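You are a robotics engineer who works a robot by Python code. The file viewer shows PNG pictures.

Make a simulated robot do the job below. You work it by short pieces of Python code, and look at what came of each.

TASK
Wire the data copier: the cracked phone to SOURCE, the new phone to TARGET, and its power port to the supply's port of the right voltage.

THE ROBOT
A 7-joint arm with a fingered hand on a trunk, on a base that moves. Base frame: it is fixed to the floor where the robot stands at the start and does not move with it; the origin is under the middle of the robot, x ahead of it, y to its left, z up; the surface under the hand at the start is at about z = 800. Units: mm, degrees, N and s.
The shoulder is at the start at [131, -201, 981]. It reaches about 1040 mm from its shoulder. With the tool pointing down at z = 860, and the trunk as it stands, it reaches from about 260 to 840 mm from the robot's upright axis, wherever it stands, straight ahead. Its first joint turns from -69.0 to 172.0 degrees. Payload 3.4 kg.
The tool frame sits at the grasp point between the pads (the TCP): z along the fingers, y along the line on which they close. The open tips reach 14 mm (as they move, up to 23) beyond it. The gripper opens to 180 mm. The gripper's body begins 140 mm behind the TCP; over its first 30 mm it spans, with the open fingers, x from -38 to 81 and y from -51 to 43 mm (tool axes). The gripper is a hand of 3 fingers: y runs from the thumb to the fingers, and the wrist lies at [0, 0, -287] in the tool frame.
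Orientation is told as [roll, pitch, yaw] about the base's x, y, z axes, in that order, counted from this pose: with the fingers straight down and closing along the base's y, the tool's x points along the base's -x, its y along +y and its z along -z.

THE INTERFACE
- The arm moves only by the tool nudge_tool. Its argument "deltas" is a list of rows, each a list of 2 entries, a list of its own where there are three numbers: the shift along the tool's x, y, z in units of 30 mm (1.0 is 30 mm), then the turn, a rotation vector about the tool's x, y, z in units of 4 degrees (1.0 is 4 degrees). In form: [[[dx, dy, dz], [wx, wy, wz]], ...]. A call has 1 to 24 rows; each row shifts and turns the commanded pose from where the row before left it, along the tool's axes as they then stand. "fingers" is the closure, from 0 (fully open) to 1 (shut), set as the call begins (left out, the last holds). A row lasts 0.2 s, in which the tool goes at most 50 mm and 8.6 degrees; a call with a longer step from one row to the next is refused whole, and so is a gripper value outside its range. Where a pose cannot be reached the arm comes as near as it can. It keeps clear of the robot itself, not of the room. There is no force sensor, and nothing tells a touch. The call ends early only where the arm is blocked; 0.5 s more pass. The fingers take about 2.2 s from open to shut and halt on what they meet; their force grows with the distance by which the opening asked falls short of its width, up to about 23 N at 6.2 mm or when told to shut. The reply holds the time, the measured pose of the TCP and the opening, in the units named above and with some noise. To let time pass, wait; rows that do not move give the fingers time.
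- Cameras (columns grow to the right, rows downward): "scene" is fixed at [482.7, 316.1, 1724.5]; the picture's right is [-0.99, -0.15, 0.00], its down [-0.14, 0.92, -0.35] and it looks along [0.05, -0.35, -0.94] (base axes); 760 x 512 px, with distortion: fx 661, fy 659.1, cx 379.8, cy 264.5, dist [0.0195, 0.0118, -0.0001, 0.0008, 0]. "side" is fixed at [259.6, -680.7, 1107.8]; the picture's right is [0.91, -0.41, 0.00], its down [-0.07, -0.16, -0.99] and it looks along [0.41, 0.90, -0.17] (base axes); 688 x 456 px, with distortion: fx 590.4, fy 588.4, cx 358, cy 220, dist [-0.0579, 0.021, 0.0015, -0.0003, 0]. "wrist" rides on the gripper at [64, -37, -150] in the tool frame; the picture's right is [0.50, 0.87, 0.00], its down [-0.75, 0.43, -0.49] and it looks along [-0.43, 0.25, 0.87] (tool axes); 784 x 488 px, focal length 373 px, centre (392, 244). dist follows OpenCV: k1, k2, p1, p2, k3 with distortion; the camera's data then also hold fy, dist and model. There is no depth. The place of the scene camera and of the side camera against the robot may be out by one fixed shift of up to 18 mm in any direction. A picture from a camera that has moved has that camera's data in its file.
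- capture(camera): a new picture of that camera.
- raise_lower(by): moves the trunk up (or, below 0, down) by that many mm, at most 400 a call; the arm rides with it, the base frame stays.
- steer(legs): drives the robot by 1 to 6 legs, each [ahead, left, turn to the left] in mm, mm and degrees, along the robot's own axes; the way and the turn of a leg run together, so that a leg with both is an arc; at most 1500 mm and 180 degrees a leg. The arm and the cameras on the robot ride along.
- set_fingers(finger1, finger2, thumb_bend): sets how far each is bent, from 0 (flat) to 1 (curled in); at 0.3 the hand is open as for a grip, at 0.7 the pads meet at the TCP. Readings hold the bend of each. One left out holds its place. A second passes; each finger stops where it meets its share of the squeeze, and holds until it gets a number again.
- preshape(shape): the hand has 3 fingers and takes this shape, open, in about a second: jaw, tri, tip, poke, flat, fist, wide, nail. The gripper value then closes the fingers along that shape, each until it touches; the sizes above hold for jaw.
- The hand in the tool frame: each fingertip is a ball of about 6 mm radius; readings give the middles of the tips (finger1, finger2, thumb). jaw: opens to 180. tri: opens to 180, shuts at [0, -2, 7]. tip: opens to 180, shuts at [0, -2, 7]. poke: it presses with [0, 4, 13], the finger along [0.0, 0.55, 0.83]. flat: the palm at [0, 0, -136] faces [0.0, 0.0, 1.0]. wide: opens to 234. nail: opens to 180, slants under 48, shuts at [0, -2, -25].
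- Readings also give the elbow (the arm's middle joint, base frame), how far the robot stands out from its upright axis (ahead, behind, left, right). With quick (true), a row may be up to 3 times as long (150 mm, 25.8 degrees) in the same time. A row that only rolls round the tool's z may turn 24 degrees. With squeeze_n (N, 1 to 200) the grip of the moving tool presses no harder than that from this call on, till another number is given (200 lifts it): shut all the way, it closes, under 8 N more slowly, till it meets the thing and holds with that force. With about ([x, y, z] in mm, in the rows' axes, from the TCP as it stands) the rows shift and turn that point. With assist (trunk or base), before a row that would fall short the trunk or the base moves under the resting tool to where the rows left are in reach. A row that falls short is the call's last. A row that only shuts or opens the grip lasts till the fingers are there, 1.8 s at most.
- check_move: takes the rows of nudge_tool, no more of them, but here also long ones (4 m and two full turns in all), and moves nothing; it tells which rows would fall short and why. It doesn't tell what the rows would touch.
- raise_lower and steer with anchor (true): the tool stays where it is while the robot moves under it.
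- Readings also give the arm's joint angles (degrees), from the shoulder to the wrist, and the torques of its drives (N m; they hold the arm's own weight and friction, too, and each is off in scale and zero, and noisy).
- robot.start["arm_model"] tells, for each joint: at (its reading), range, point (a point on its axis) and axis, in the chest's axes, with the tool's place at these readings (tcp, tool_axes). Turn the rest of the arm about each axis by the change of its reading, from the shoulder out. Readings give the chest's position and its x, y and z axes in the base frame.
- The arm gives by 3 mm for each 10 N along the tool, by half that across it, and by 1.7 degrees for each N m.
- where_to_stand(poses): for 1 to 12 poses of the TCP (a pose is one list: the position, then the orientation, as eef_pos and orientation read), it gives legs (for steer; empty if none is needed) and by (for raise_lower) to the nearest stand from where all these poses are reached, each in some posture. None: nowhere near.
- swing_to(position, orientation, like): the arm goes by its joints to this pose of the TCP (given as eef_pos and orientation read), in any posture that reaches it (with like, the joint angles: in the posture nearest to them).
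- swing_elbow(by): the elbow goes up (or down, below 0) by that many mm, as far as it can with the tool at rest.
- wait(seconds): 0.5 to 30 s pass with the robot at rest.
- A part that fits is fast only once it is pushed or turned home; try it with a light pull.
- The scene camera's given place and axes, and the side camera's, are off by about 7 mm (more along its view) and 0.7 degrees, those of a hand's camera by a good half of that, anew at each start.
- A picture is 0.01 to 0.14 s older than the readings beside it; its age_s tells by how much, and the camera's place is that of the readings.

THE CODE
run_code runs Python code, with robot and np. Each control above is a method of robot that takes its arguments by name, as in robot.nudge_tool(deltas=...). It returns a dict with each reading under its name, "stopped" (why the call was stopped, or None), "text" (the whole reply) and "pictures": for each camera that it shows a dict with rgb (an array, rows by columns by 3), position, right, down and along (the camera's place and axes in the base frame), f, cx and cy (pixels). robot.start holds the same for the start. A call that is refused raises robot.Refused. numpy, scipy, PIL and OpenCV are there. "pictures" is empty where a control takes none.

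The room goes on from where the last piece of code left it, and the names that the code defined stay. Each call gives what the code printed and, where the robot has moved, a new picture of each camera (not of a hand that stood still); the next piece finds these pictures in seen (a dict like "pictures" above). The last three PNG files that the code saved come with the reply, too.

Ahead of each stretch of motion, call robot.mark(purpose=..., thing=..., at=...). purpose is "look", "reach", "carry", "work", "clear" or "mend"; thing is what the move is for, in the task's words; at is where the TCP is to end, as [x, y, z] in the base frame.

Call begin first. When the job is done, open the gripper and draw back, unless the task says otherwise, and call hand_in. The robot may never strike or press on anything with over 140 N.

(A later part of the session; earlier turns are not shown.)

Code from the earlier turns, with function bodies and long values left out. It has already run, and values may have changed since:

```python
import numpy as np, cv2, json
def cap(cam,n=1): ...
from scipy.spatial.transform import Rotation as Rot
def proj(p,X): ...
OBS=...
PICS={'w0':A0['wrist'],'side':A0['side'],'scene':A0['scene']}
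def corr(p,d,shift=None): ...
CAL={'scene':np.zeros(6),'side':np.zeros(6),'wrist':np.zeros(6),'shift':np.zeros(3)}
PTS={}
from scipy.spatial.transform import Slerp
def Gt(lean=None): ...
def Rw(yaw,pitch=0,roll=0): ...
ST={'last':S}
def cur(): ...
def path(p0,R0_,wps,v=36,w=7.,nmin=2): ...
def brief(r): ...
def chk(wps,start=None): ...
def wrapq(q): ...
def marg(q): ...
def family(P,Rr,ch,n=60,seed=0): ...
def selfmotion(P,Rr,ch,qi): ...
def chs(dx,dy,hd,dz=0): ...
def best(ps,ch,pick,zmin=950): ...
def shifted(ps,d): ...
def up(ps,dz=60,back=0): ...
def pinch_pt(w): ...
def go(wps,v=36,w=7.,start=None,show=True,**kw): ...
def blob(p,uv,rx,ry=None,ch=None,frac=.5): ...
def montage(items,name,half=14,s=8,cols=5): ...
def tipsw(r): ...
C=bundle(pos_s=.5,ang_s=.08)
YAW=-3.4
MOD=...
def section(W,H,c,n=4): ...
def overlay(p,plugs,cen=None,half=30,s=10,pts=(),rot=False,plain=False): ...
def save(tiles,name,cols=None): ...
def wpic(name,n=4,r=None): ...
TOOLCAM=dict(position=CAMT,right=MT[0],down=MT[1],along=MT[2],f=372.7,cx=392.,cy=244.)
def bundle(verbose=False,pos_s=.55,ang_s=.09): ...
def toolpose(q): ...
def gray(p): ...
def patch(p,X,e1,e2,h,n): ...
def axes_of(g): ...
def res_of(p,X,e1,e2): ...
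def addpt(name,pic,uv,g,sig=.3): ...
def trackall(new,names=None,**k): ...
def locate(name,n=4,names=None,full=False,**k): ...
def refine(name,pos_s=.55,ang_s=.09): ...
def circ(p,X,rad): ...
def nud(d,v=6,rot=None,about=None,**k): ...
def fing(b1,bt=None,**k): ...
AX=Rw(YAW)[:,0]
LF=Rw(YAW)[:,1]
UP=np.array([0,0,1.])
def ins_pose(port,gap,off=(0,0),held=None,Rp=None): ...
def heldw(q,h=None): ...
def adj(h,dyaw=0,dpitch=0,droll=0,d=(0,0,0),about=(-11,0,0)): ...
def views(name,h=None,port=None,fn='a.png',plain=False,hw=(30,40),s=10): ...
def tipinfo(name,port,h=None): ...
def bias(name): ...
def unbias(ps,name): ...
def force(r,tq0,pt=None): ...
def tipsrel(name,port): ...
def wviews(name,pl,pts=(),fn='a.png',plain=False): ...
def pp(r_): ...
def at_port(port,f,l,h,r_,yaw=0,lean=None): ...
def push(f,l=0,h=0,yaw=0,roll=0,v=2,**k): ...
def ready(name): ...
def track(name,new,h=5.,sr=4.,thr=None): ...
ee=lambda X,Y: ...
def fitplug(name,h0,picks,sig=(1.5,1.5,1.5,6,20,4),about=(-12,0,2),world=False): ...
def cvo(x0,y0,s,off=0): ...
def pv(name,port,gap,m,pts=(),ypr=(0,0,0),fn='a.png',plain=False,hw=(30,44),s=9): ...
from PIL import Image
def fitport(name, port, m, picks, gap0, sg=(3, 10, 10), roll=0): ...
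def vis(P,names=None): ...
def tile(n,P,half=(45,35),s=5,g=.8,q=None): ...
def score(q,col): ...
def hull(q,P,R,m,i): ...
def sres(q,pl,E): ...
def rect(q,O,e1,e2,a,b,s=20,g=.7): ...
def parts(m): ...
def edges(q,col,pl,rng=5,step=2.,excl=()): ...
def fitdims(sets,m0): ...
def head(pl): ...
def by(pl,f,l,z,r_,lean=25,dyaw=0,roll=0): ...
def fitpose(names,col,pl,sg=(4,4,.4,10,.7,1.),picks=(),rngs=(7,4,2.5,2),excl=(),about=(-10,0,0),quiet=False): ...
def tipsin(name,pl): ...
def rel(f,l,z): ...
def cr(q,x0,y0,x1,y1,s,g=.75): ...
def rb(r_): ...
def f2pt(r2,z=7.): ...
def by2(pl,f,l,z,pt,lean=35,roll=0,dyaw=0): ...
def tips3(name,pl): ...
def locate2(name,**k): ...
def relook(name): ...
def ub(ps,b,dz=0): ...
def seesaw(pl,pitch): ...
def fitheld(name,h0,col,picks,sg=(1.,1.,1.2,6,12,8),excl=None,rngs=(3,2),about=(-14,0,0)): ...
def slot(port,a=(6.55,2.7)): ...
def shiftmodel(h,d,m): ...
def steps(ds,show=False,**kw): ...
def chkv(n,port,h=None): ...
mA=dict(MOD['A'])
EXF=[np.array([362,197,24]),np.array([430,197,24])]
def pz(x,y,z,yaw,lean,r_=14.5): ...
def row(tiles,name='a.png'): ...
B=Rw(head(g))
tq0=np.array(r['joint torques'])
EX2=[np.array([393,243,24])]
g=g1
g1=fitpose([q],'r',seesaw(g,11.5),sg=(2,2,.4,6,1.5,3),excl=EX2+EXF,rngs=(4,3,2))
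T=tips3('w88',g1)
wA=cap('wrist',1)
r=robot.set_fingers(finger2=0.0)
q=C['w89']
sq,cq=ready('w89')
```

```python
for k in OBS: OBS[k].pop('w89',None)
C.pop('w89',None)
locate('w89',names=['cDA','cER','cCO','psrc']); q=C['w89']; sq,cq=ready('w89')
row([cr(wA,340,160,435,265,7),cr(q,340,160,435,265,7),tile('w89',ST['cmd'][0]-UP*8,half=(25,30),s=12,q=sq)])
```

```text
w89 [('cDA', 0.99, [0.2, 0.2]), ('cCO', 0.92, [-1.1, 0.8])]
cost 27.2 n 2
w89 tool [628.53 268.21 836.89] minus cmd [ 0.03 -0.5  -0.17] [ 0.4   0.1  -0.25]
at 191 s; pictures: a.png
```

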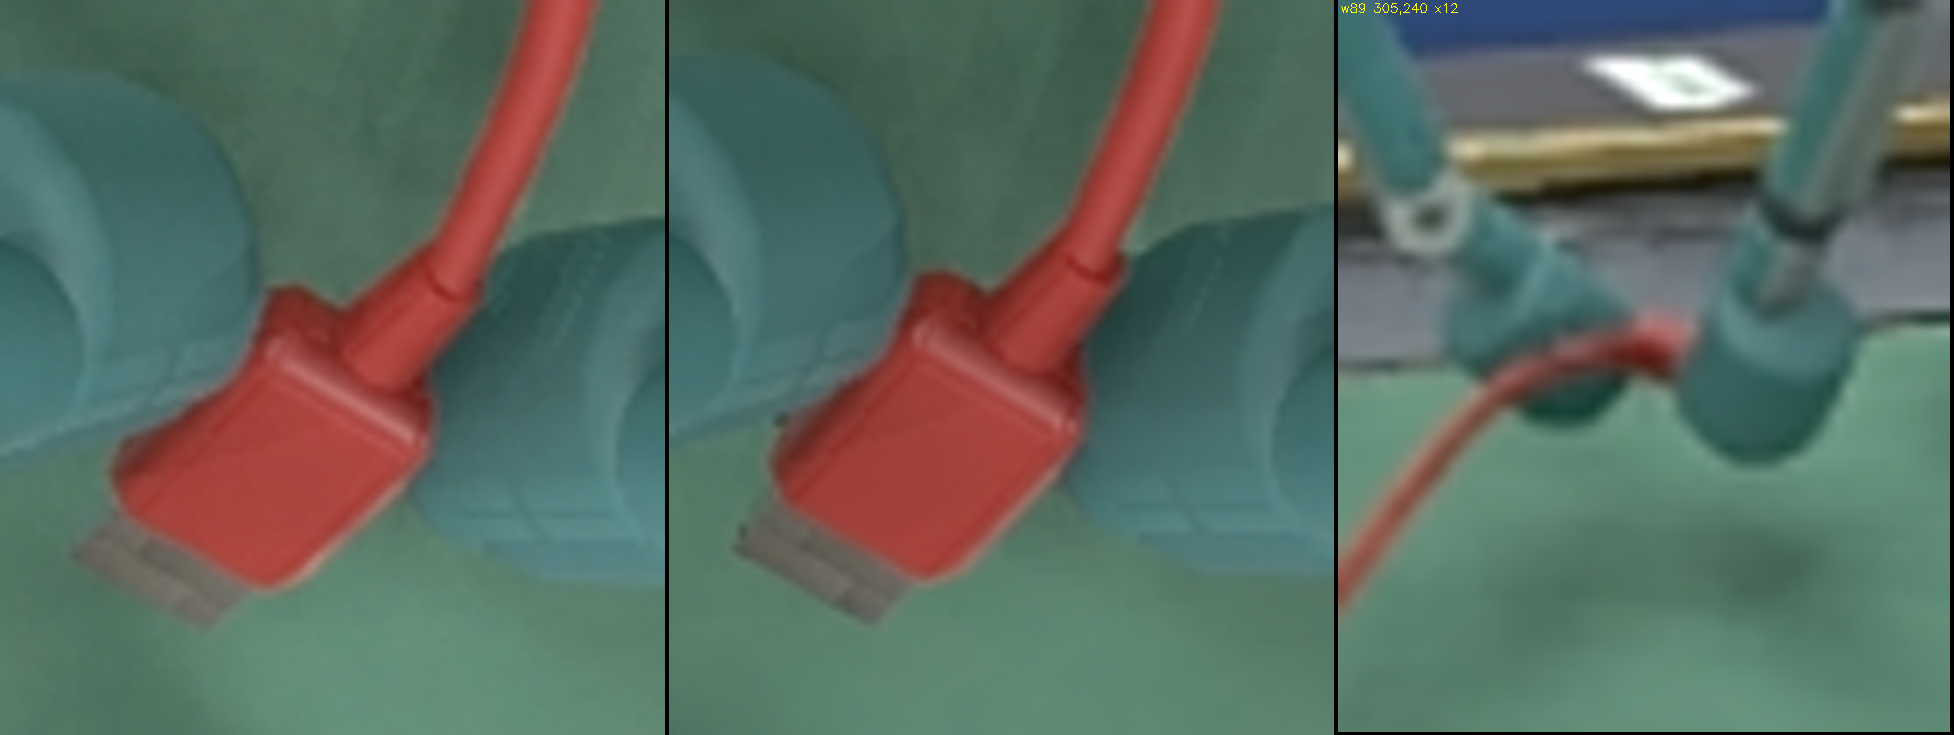

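```python
w=cvo(340,160,7,669); sd=cvo(305,240,12,1338)
P,R=toolpose(q)
g0=(P+R@np.array([0,-5,7.])+Rw(18,12)@[17,0,0],Rw(18,12,0),mA)
pk=[('w89',(10.2,-5.7,2.),w(737,546),.7),('w89',(10.2,5.7,2.),w(876,622),.7),('w89',(0,-4.6,4),w(787,508),.7),('w89',(0,4.6,4),w(918,578),.7),('w89',(-20.2,-4.8,3.3),w(925,330),.8),('w89',(-20.2,4.8,3.3),w(1062,424),.8),('w89',(-30,0,2.4),w(1088,270),.8),(sq,(-21,0,0),sd(1655,352),1.5)]
g8=fitpose(['w89'],'r',g0,sg=(4,4,1.5,15,12,10),picks=pk,excl=[np.array([352,192,24]),np.array([424,215,26])],rngs=(3,2))
T=P+PICS['w89']['tips'][[0,2]]@R.T; print(((T-g8[0])@g8[1]).round(1))
row([overlay(q,[g8],half=(45,50),s=9,pts=T,cen=(387,212)),overlay(sq,[g8],half=(28,30),s=12,pts=T)])
```

```text
dx [0.02 1.5  0.09 1.08 3.97 6.56] P [646.15 271.45 825.44] ypr [20.49 15.88  6.8 ] n [26] rms [0.49] picks [ 0.1  0.9 -0.6  0.6  2.9  0.  -0.6 -1.3  1.6  2.1 -0.1 -1.4 -2.   2.6 -0.3  0.5] sd [0.79 0.49 1.19 0.96 1.24 1.96]
[[-16.5  11.6  -1.3]
 [-16.8 -13.1  -0. ]]
at 191 s; pictures: a.png
```

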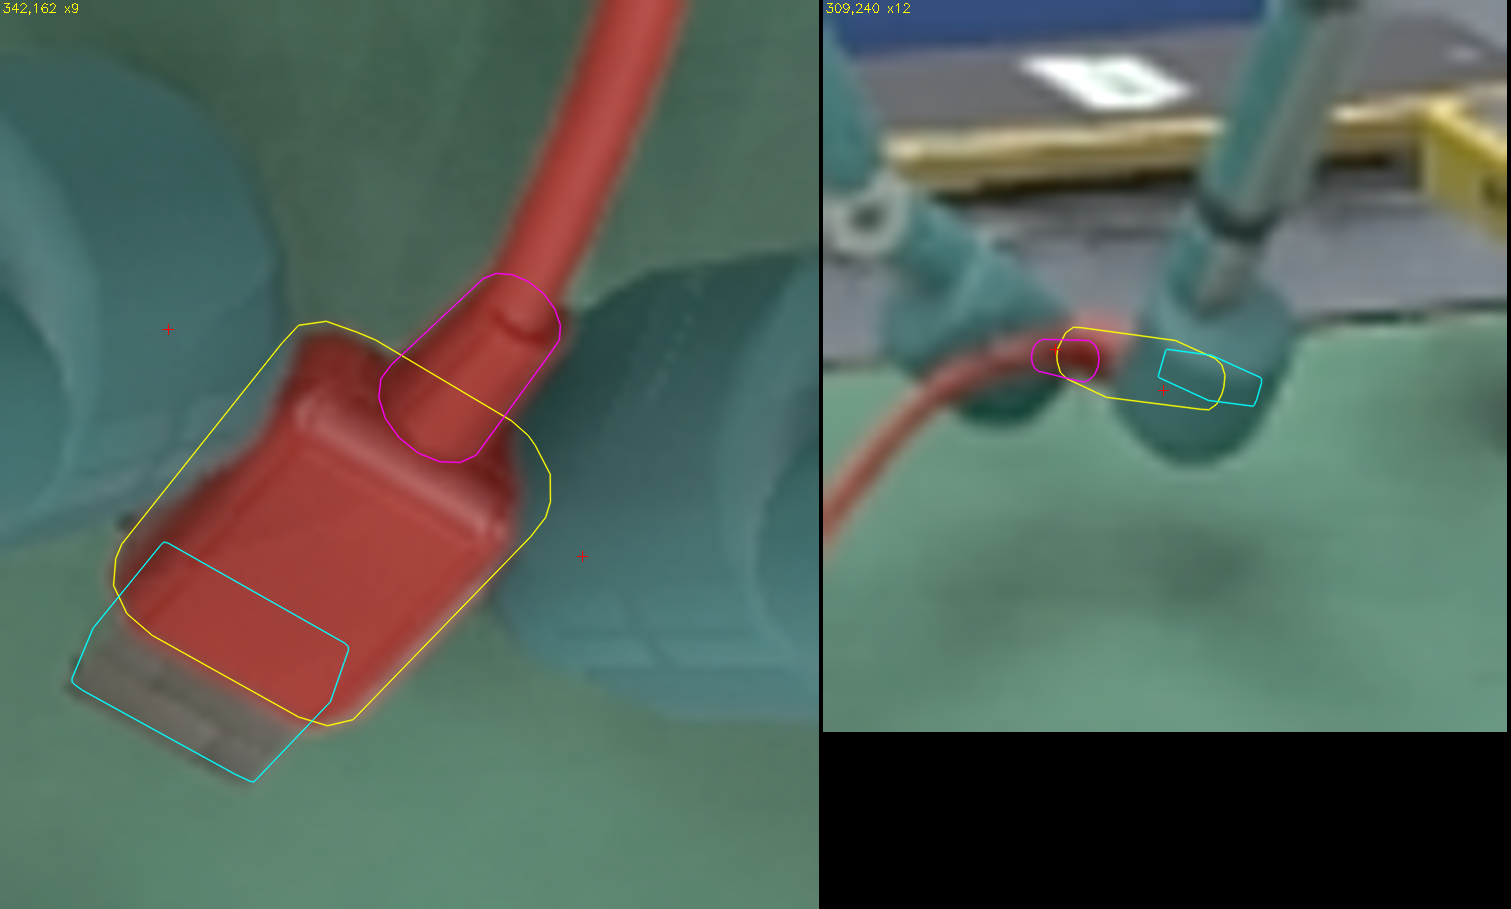

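```python
HELD=(R.T@(g8[0]-P),R.T@g8[1],MOD['A']); HELD=(HELD[0]+HELD[1][:,0]*0.3,HELD[1],HELD[2])
pre=ins_pose('ptgt',7,off=(1.2,0),Rp=Rw(YAW+7,0,0)); pre=(pre[0]+[0.7,0.3,-1.2],pre[1])
print('hand',Rot.from_matrix(Rw(YAW).T@pre[1]@Gt(0)).as_euler('ZYX',degrees=True))
P0,R0=ST['cmd']; sl=Slerp([0,1],Rot.from_matrix([R0,pre[1]]))
wps=[(np.array([636,243,848.]),sl(.5).as_matrix()),(pre[0]-AX*16+LF*6,sl(.92).as_matrix()),pre]
f2=np.array(ST['last']['fingertips'][1])
print([ (p_+R_@f2).round(0).tolist() for p_,R_ in path(P0,R0,wps,9,4)])
chk(wps+[ins_pose('ptgt',-14)],ST['cmd'])
tc=corr(TOOLCAM,CAL['wrist']); cp=pre[0]+pre[1]@tc['position']; print('camera rel port',(cp-PTS['ptgt'])@Rw(YAW))
```

```text
hand [ 41.96 -19.84 -14.38]
[[710.0, 364.0, 873.0], [713.0, 357.0, 878.0], [717.0, 346.0, 885.0], [722.0, 336.0, 890.0], [726.0, 326.0, 892.0], [729.0, 315.0, 894.0], [733.0, 305.0, 895.0], [738.0, 296.0, 896.0], [743.0, 288.0, 898.0], [749.0, 283.0, 899.0], [756.0, 280.0, 899.0], [759.0, 279.0, 900.0]]
every row is in reach
fingertips at the last pose, as now bent (base frame): [[691.0, 210.0, 840.0], [788.0, 267.0, 902.0], [690.0, 185.0, 842.0]]
camera rel port [-150.23  -49.25  115.61]
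at 191 s; pictures: scene, wrist, side
```

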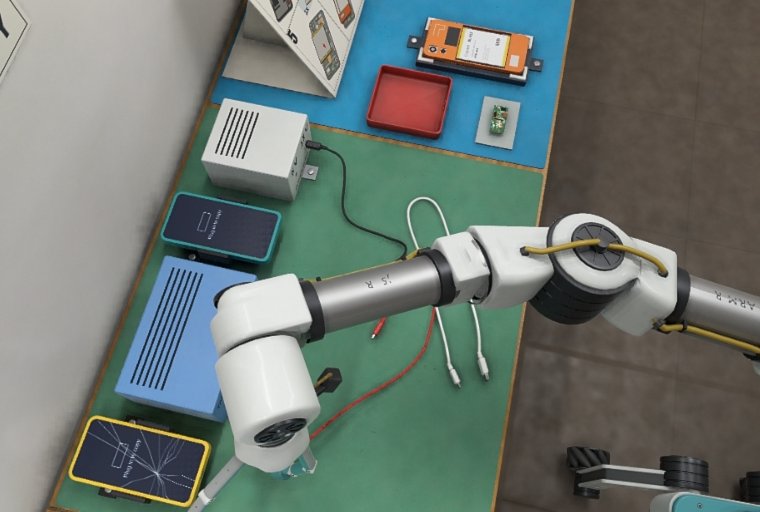

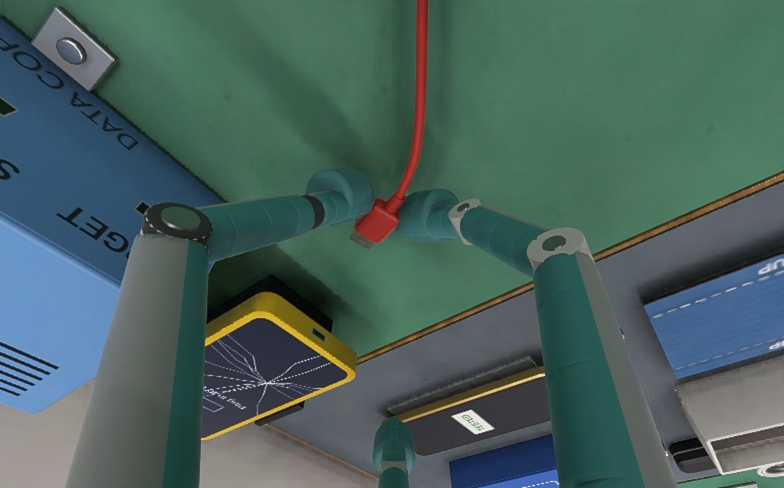

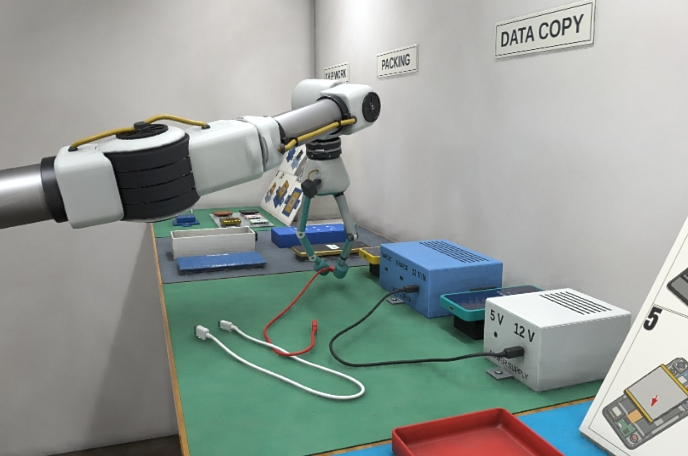

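```python
wps[-1]=(pre[0]-AX*1.5,pre[1])
r=go(wps,v=9,w=4)
def chkv(n,port,h=None,cen=None,loc=True,**k):
    if loc: locate2(n,**k)
    tipinfo(n,port,h); tipsrel(n,port)
    pl=heldw(C[n],h); sq,cq=ready(n); pts=slot(port,(6.55,2.7) if port in('ptgt','psrc') else (4.65,1.7))
    c=proj(C[n],pl[0]-pl[1][:,0]*4)[0] if cen is None else cen
    row([overlay(C[n],[pl],half=(38,42),s=9,pts=pts,cen=c),overlay(C[n],[pl],half=(38,42),s=9,plain=True,cen=c),overlay(sq,[pl],half=(24,25),s=12,pts=pts)])
    Image.fromarray(overlay(cq,[pl],half=(25,25),s=14,pts=pts)).save('b.png')
chkv('w90','ptgt')
```

```text
rows 12 err [-0.83 -0.61  0.45] [-2.14 -7.06 21.96]
{'stopped': None, 'clock': 193.5, 'eef_pos': [664.5, 201.3, 845.6], 'orientation': [-2.1, -24.3, 6.5], 'bend': [0.7, 0.06, 0.65], 'fingertips': [[-0.7, 7.9, 7.8], [-113.5, 65.9, -10.9], [0.2, -16.8, 6.9]], 'joint angles': [121.2, 24.0, -82.7, 62.4, -102.5, 84.0, 122.2], 'joint torques': [27.16, -0.25, 8.5, -0.83, 0.37, -0.33, 0.0], 'elbow': [288.7, -44.6, 1045.5]}
w90 []
w90 tool [662.5  211.17 849.36] minus cmd [-2.83  9.26  4.2 ] [-1.04 -3.55 10.91]
tip: gap 11.43 left 16.44 up 4.91 ypr [17.96 -3.34 -1.58]
tips rel port [[-40.7, 19.2, 1.7], [-33.5, -4.4, 3.6]]
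at 194 s; pictures: scene, wrist, side, a.png, b.png
```

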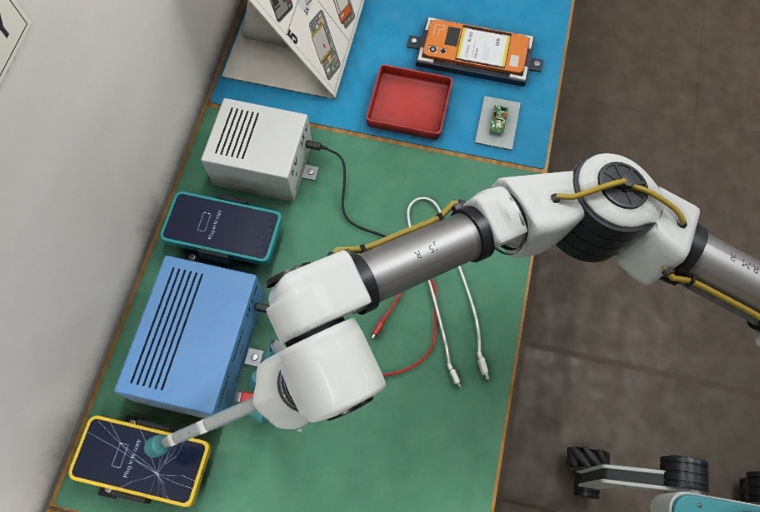

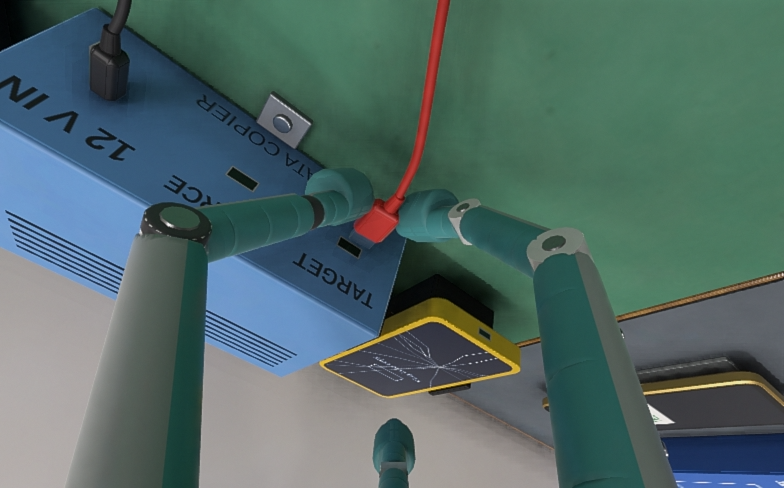

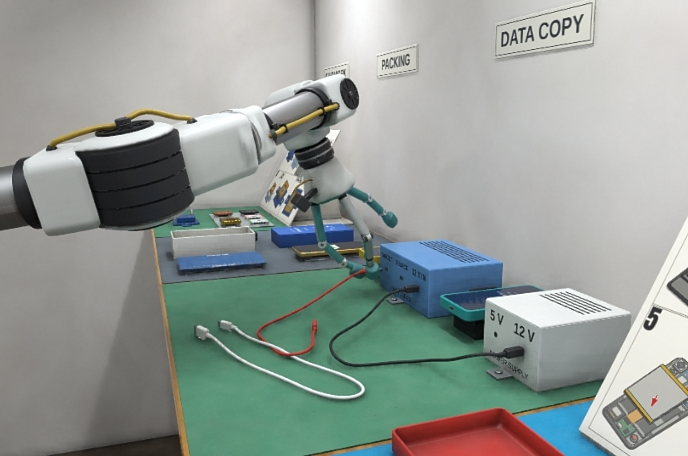

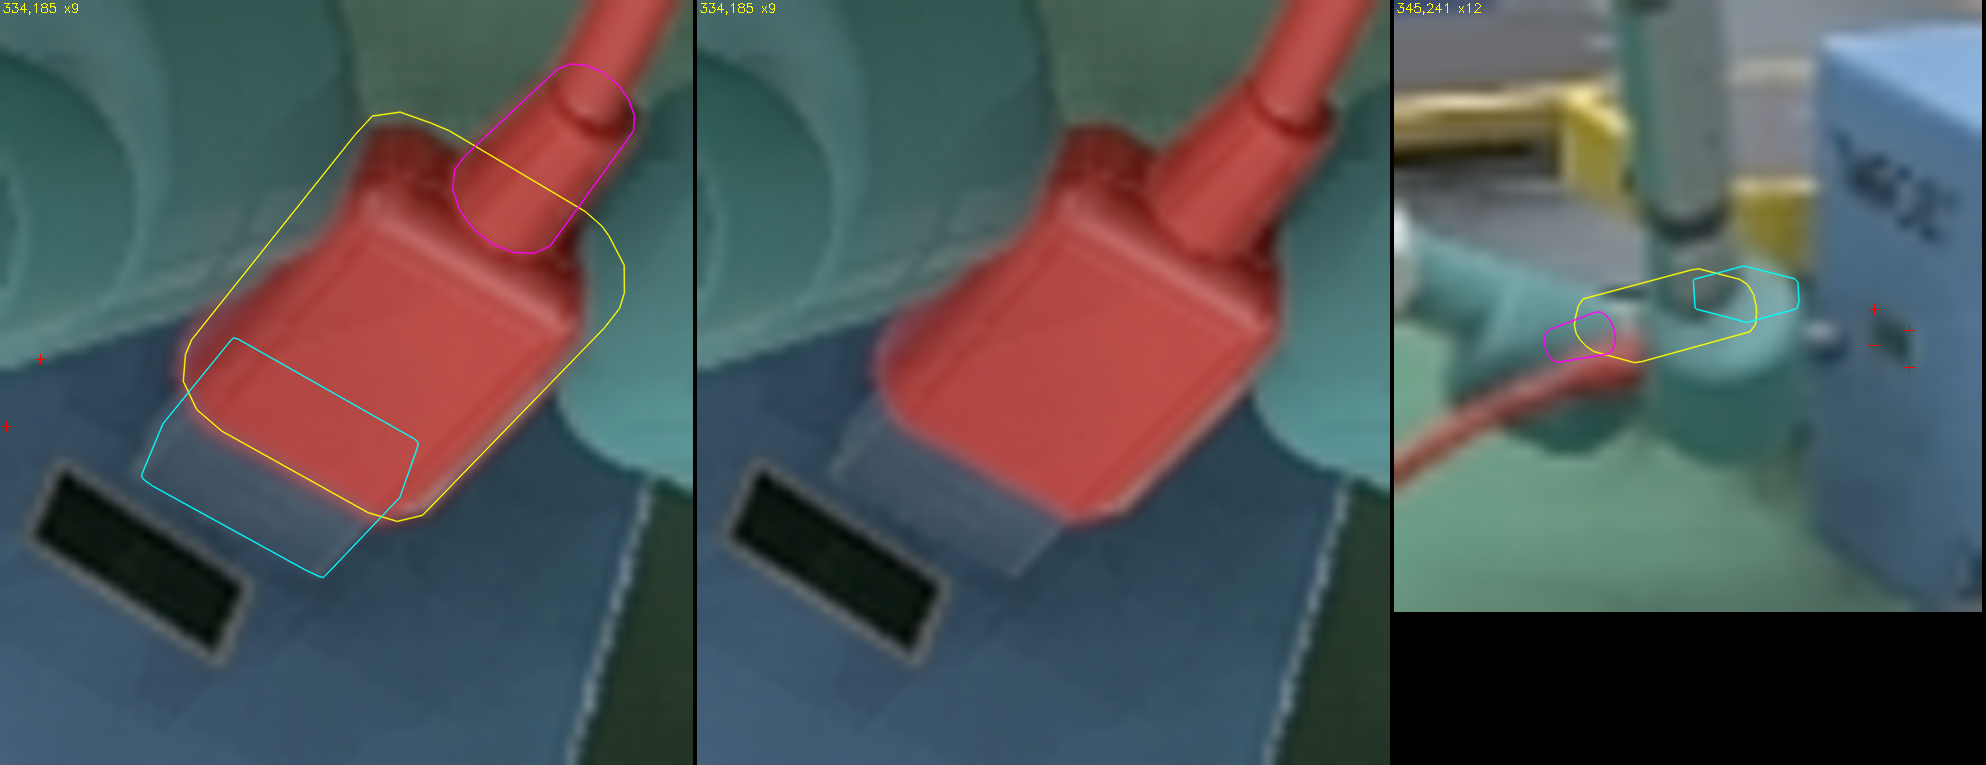

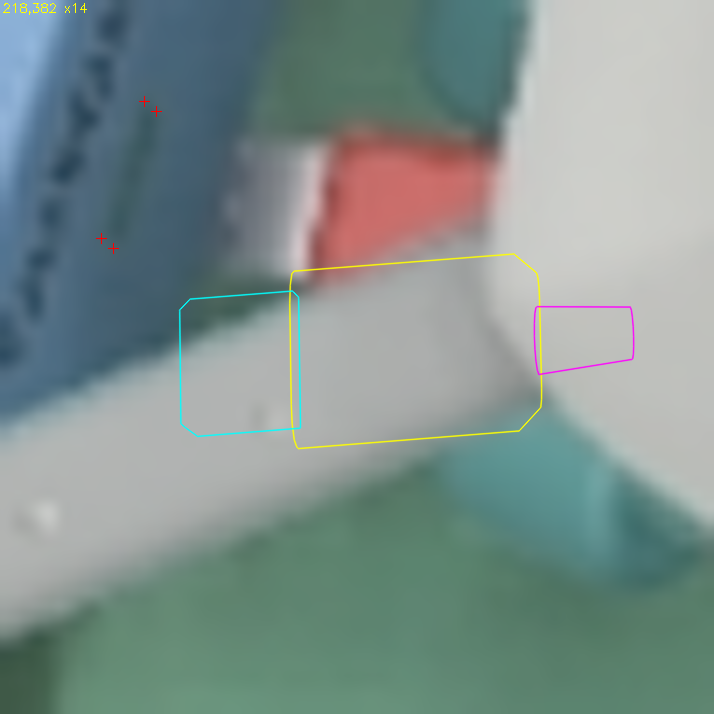

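```python
R0=np.diag([-1.,1,-1])
import types,dis
used={}
def gl(co):
    s={i.argval for i in dis.get_instructions(co) if i.opname in('LOAD_GLOBAL','LOAD_NAME')}
    for c in co.co_consts:
        if isinstance(c,types.CodeType): s|=gl(c)
    return s
for n,f in list(globals().items()):
    if isinstance(f,types.FunctionType) and f.__code__.co_filename.startswith('code'):
        for x in gl(f.__code__):
            if x in globals() and not isinstance(globals()[x],(types.FunctionType,types.ModuleType,type)): used.setdefault(x,[]).append(n)
print({k:v[:3] for k,v in used.items()})
print(np.degrees(Rot.from_matrix(cur()[1]@ST['cmd'][1].T).as_rotvec()))
relook('w90'); chkv('w90','ptgt',loc=False)
```

```text
{'robot': ['cap', 'chk', 'go'], 'R0': ['Rof', 'oof'], 'CAL': ['fix', 'bundle', 'toolpose'], 'TOOLCAM': ['bundle', 'toolpose'], 'KNOWN': ['bundle'], 'LEVEL': ['bundle'], 'SIG': ['bundle', 'addpt', 'refine'], 'PTS': ['bundle', 'track', 'addpt'], 'C': ['bundle', 'vis', 'track'], 'OBS': ['bundle', 'track', 'addpt'], 'PICS': ['bundle', 'wpic', 'trackall'], 'PLANE': ['bundle', 'track', 'addpt'], 'YAW': ['bundle', 'axes_of', 'ins_pose'], 'PN': ['bundle', 'refine'], 'FING': ['bundle'], 'sc_': ['sp'], 'LEAN': ['Gt'], 'U': ['Gt', 'pinch_pt', 'pp'], 'Zt': ['Gt', 'pinch_pt', 'pp'], 'ST': ['cur', 'go', 'wpic'], 'JP': ['fk'], 'AM': ['fk'], 'JA': ['fk'], 'TA': ['fk'], 'q0': ['fk'], 'RNG': ['wrapq', 'marg', 'family'], 'CH': ['chs'], 'GAM': ['overlay'], 'MT': ['wpic'], 'CAMT': ['wpic'], 'LF': ['ins_pose', 'tipinfo', 'at_port'], 'HELD': ['ins_pose', 'heldw'], 'AX': ['ins_pose', 'tipinfo', 'at_port'], 'UP': ['ins_pose', 'at_port', 'push'], 'FX': ['views', 'wviews', 'ready'], 'ZT': ['by', 'tipsin', 'by2'], 'z0': ['rel'], 'R': ['rel'], 'd0': ['rel'], 'P': ['rel'], 'B': ['rel'], 'b': ['pz']}
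[-0.04 -0.05  0.01]
w90 [('psrc', 0.98, [-2.3, 0.5]), ('ptgt', 0.97, [-1.6, 0.3]), ('cV', 0.99, [0.7, 0.3]), ('c12', 0.99, [0.6, 0.3]), ('cCE', 0.99, [0.2, 0.4]), ('cER', 0.98, [0.2, 0.6]), ('cCO', 0.95, [-1.3, 1.4]), ('cET', 0.98, [-0.2, 0.4]), ('cAR', 0.9, [-0.5, 0.4])]
cost 106.1 n 9
w90 tool [662.52 201.69 847.57] minus cmd [-2.81 -0.23  2.41] [ 0.16 -0.07 -0.07]
tip: gap 10.60 left 1.13 up 1.24 ypr [ 6.93 -0.08  0.16]
tips rel port [[-38.9, 9.4, -0.1], [-36.3, -15.1, 1.1]]
at 194 s; pictures: a.png, b.png
```

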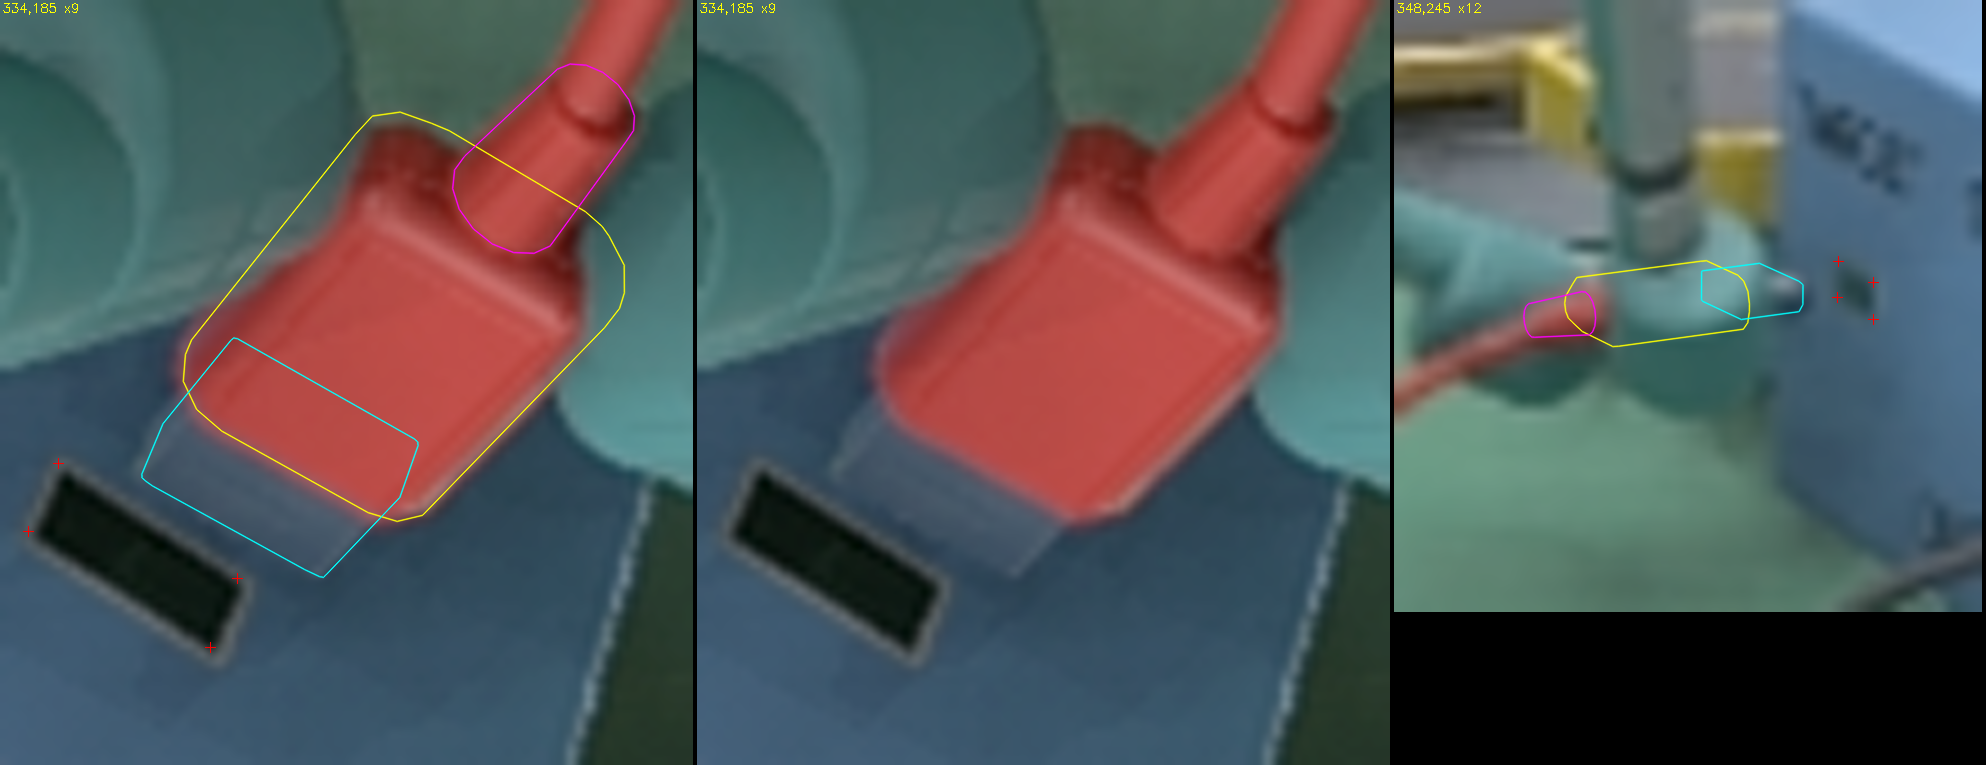

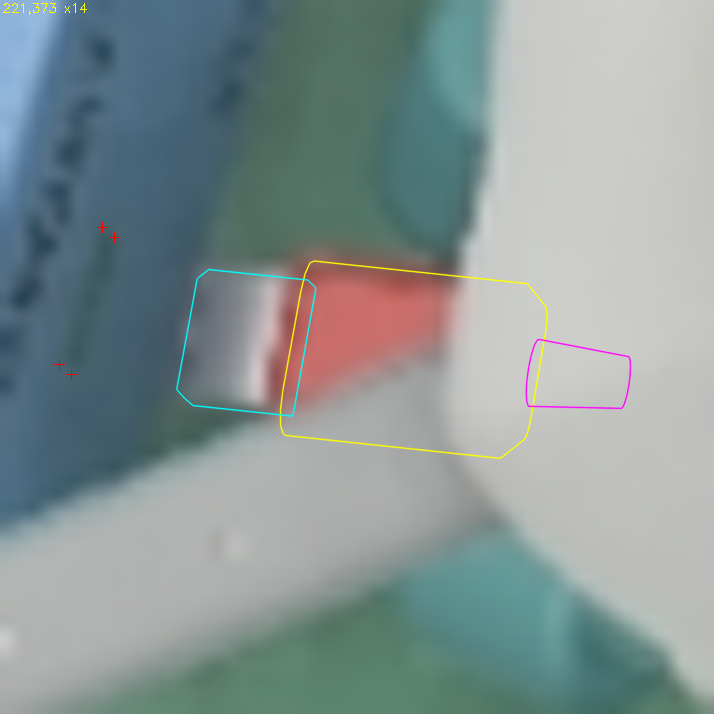

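```python
robot.mark(purpose='work',thing='red data cable, big plug into TARGET',at=(ST['cmd'][0]+AX*21).tolist())
r=push(7.3,-0.2,1.2,v=2.5,show=False); tq0=np.array(r['joint torques'])
chkv('w91','ptgt')
```

```text
rows 5 err [-1.5  -0.28  2.65] [ 0.05 -0.04 -0.15]
w91 [('psrc', 0.98, [-2.5, 0.6]), ('cV', 0.99, [0.3, 0.5]), ('c12', 0.99, [0.2, 0.4]), ('cCE', 0.99, [0.0, 0.5]), ('cER', 0.98, [0.0, 0.6]), ('cCO', 0.98, [-1.3, 1.3]), ('cET', 0.97, [-0.1, 0.7]), ('cAR', 0.9, [-0.4, 0.6])]
cost 91.1 n 8
w91 tool [669.62 201.22 849.01] minus cmd [-2.98 -0.06  2.66] [ 0.08 -0.09 -0.16]
tip: gap 3.49 left 1.03 up 2.70 ypr [ 6.84 -0.09  0.07]
tips rel port [[-31.8, 9.4, 1.4], [-29.2, -15.2, 2.6]]
at 195 s; pictures: scene, wrist, side, a.png, b.png
```

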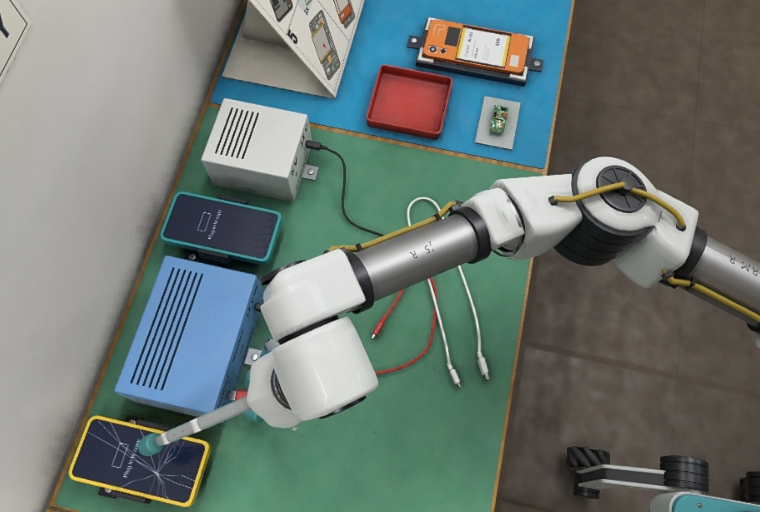

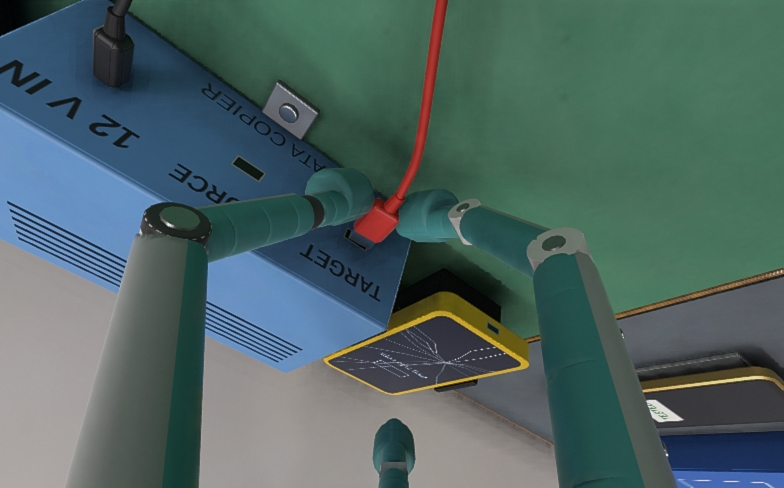

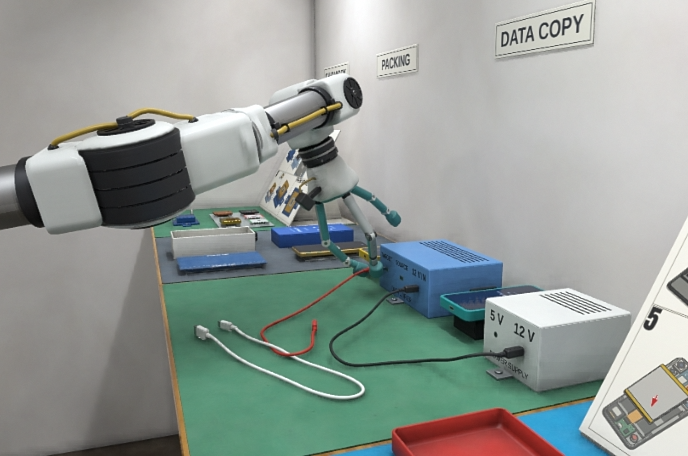

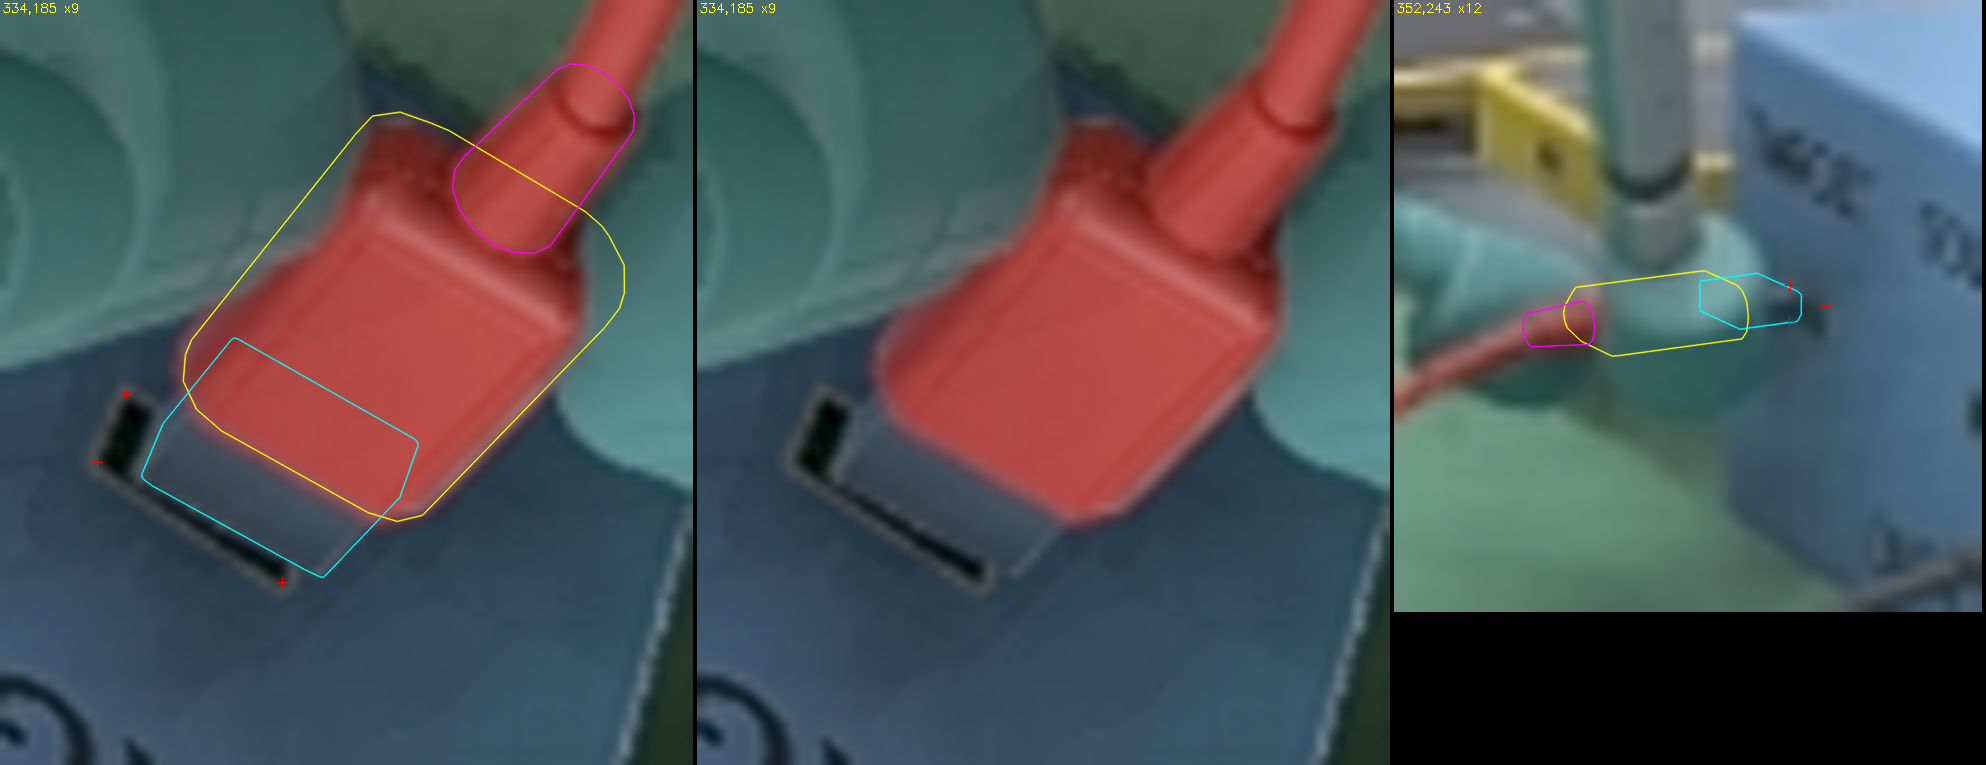

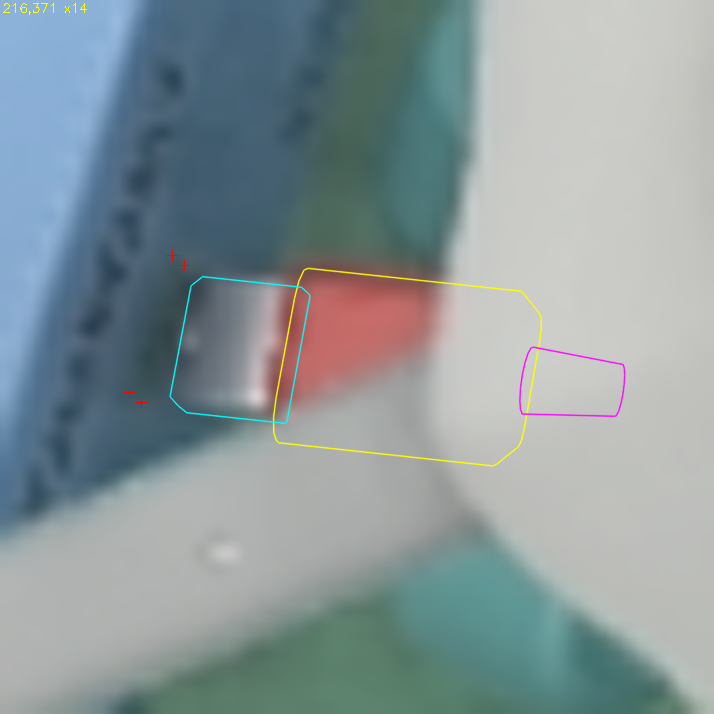

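```python
r=push(3.2,0.8,-2.5,v=2,show=False); print(force(r,tq0))
chkv('w92','ptgt')
```

```text
rows 5 err [-0.84 -0.39  1.55] [ 0.04  0.06 -0.15]
[ 1.27  0.08 -0.29]
w92 [('psrc', 0.98, [-2.7, 0.6]), ('cV', 0.99, [0.3, 0.5]), ('c12', 0.99, [0.1, 0.4]), ('cCE', 0.98, [-0.1, 0.5]), ('cER', 0.96, [-0.1, 0.5]), ('cCO', 0.98, [-1.5, 1.3]), ('cET', 0.97, [-0.4, 0.6]), ('cAR', 0.9, [-0.7, 0.6])]
cost 96.2 n 8
w92 tool [673.14 201.77 846.38] minus cmd [-2.71 -0.12  2.52] [ 0.07  0.02 -0.12]
tip: gap 0.02 left 1.81 up 0.01 ypr [6.88 0.02 0.07]
tips rel port [[-28.3, 10.1, -1.3], [-25.7, -14.4, -0.0]]
at 196 s; pictures: scene, wrist, side, a.png, b.png
```

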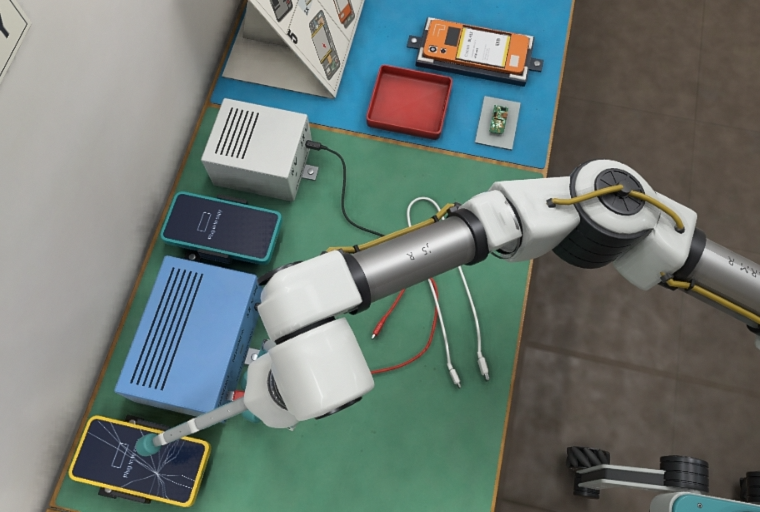

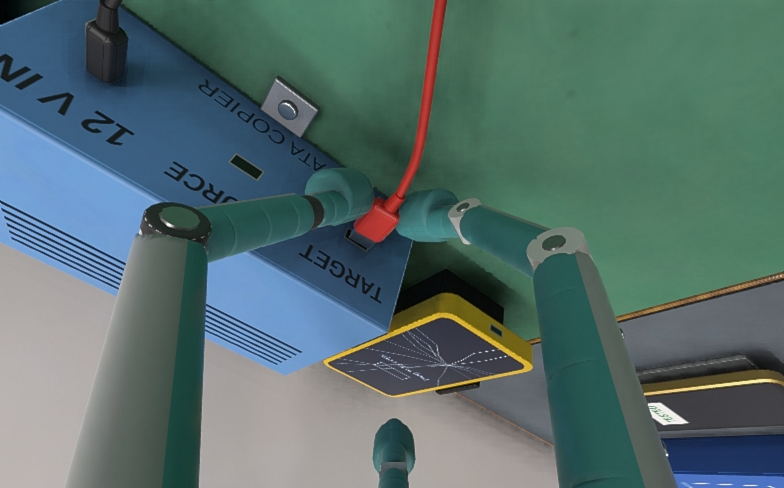

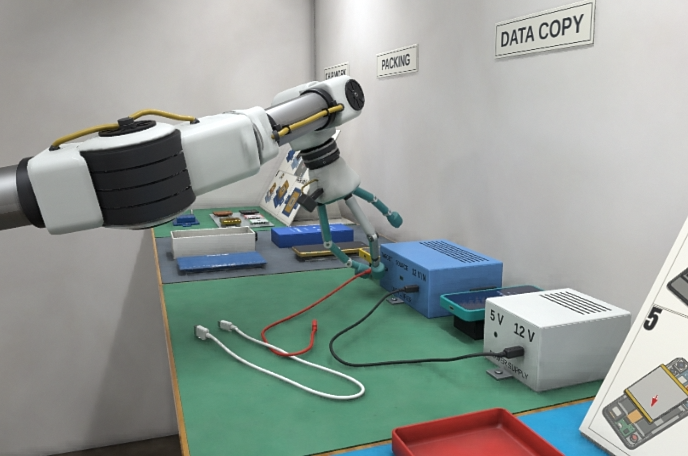

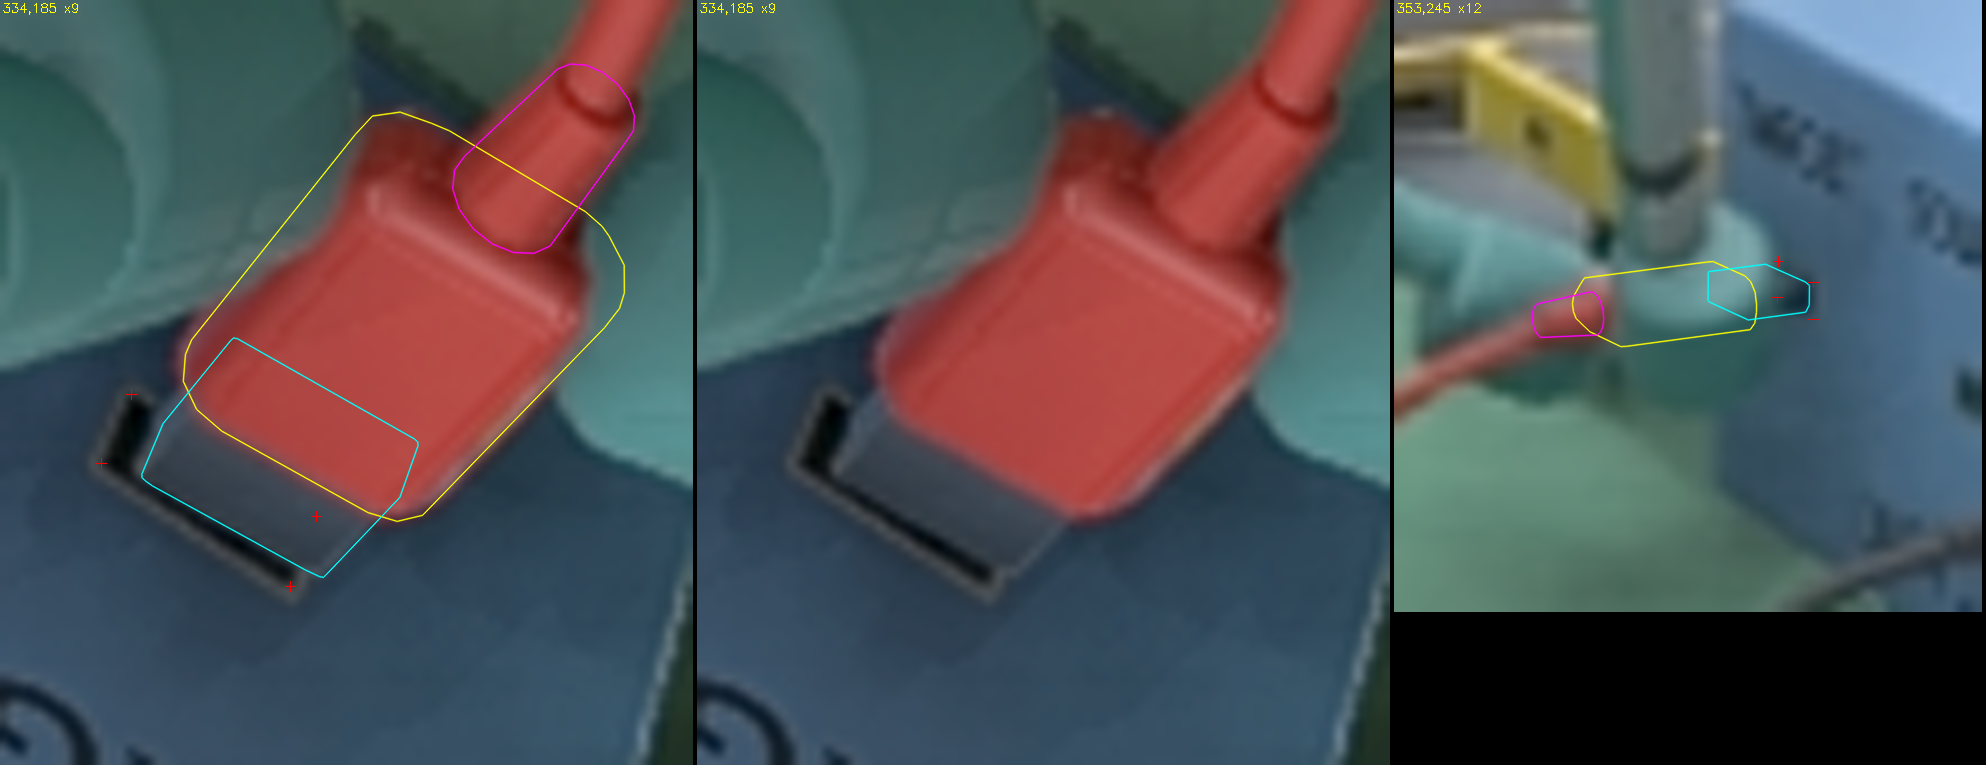

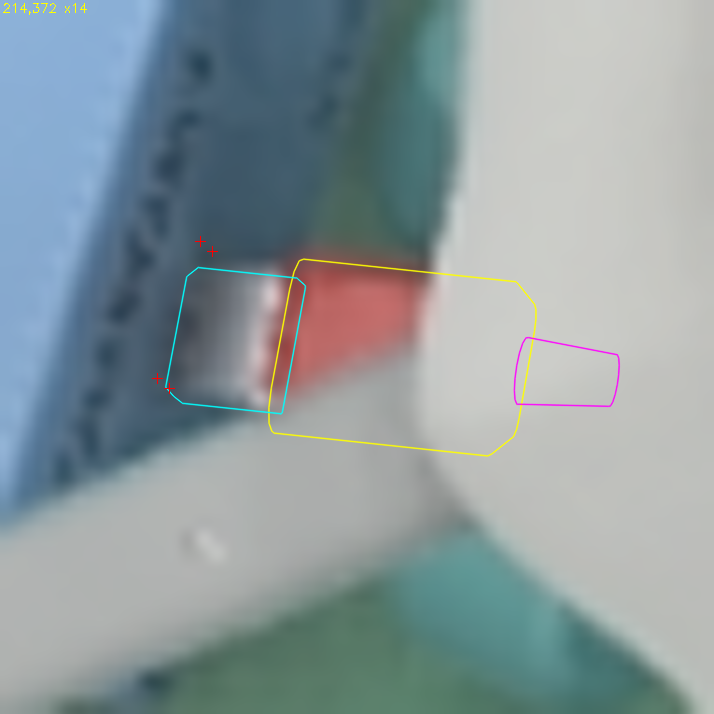

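```python
r=steps([(0.1,-0.8,0.2),(0.3,-1.6,0.3),(0.8,-2.2,0.3)]); print(force(r,tq0))
chkv('w93','ptgt')
```

```text
[ 2.19  0.21 -0.69]
w93 [('psrc', 0.98, [-2.4, -0.7]), ('cV', 0.99, [0.1, -0.8]), ('c12', 0.99, [0.1, -0.9]), ('cCE', 0.99, [0.1, -0.7]), ('cER', 0.96, [0.1, -0.9]), ('cCO', 0.99, [-1.2, -0.2]), ('cET', 0.96, [0.2, -0.5]), ('cAR', 0.9, [0.2, -0.5])]
cost 95.1 n 8
w93 tool [674.21 199.72 846.32] minus cmd [-2.3   0.07  2.17] [ 0.12 -0.13 -0.07]
tip: gap -1.19 left -0.15 up 0.04 ypr [ 6.93 -0.14  0.11]
tips rel port [[-28.3, 8.5, -1.8], [-24.5, -16.4, -0.1]]
at 197 s; pictures: scene, wrist, side, a.png, b.png
```

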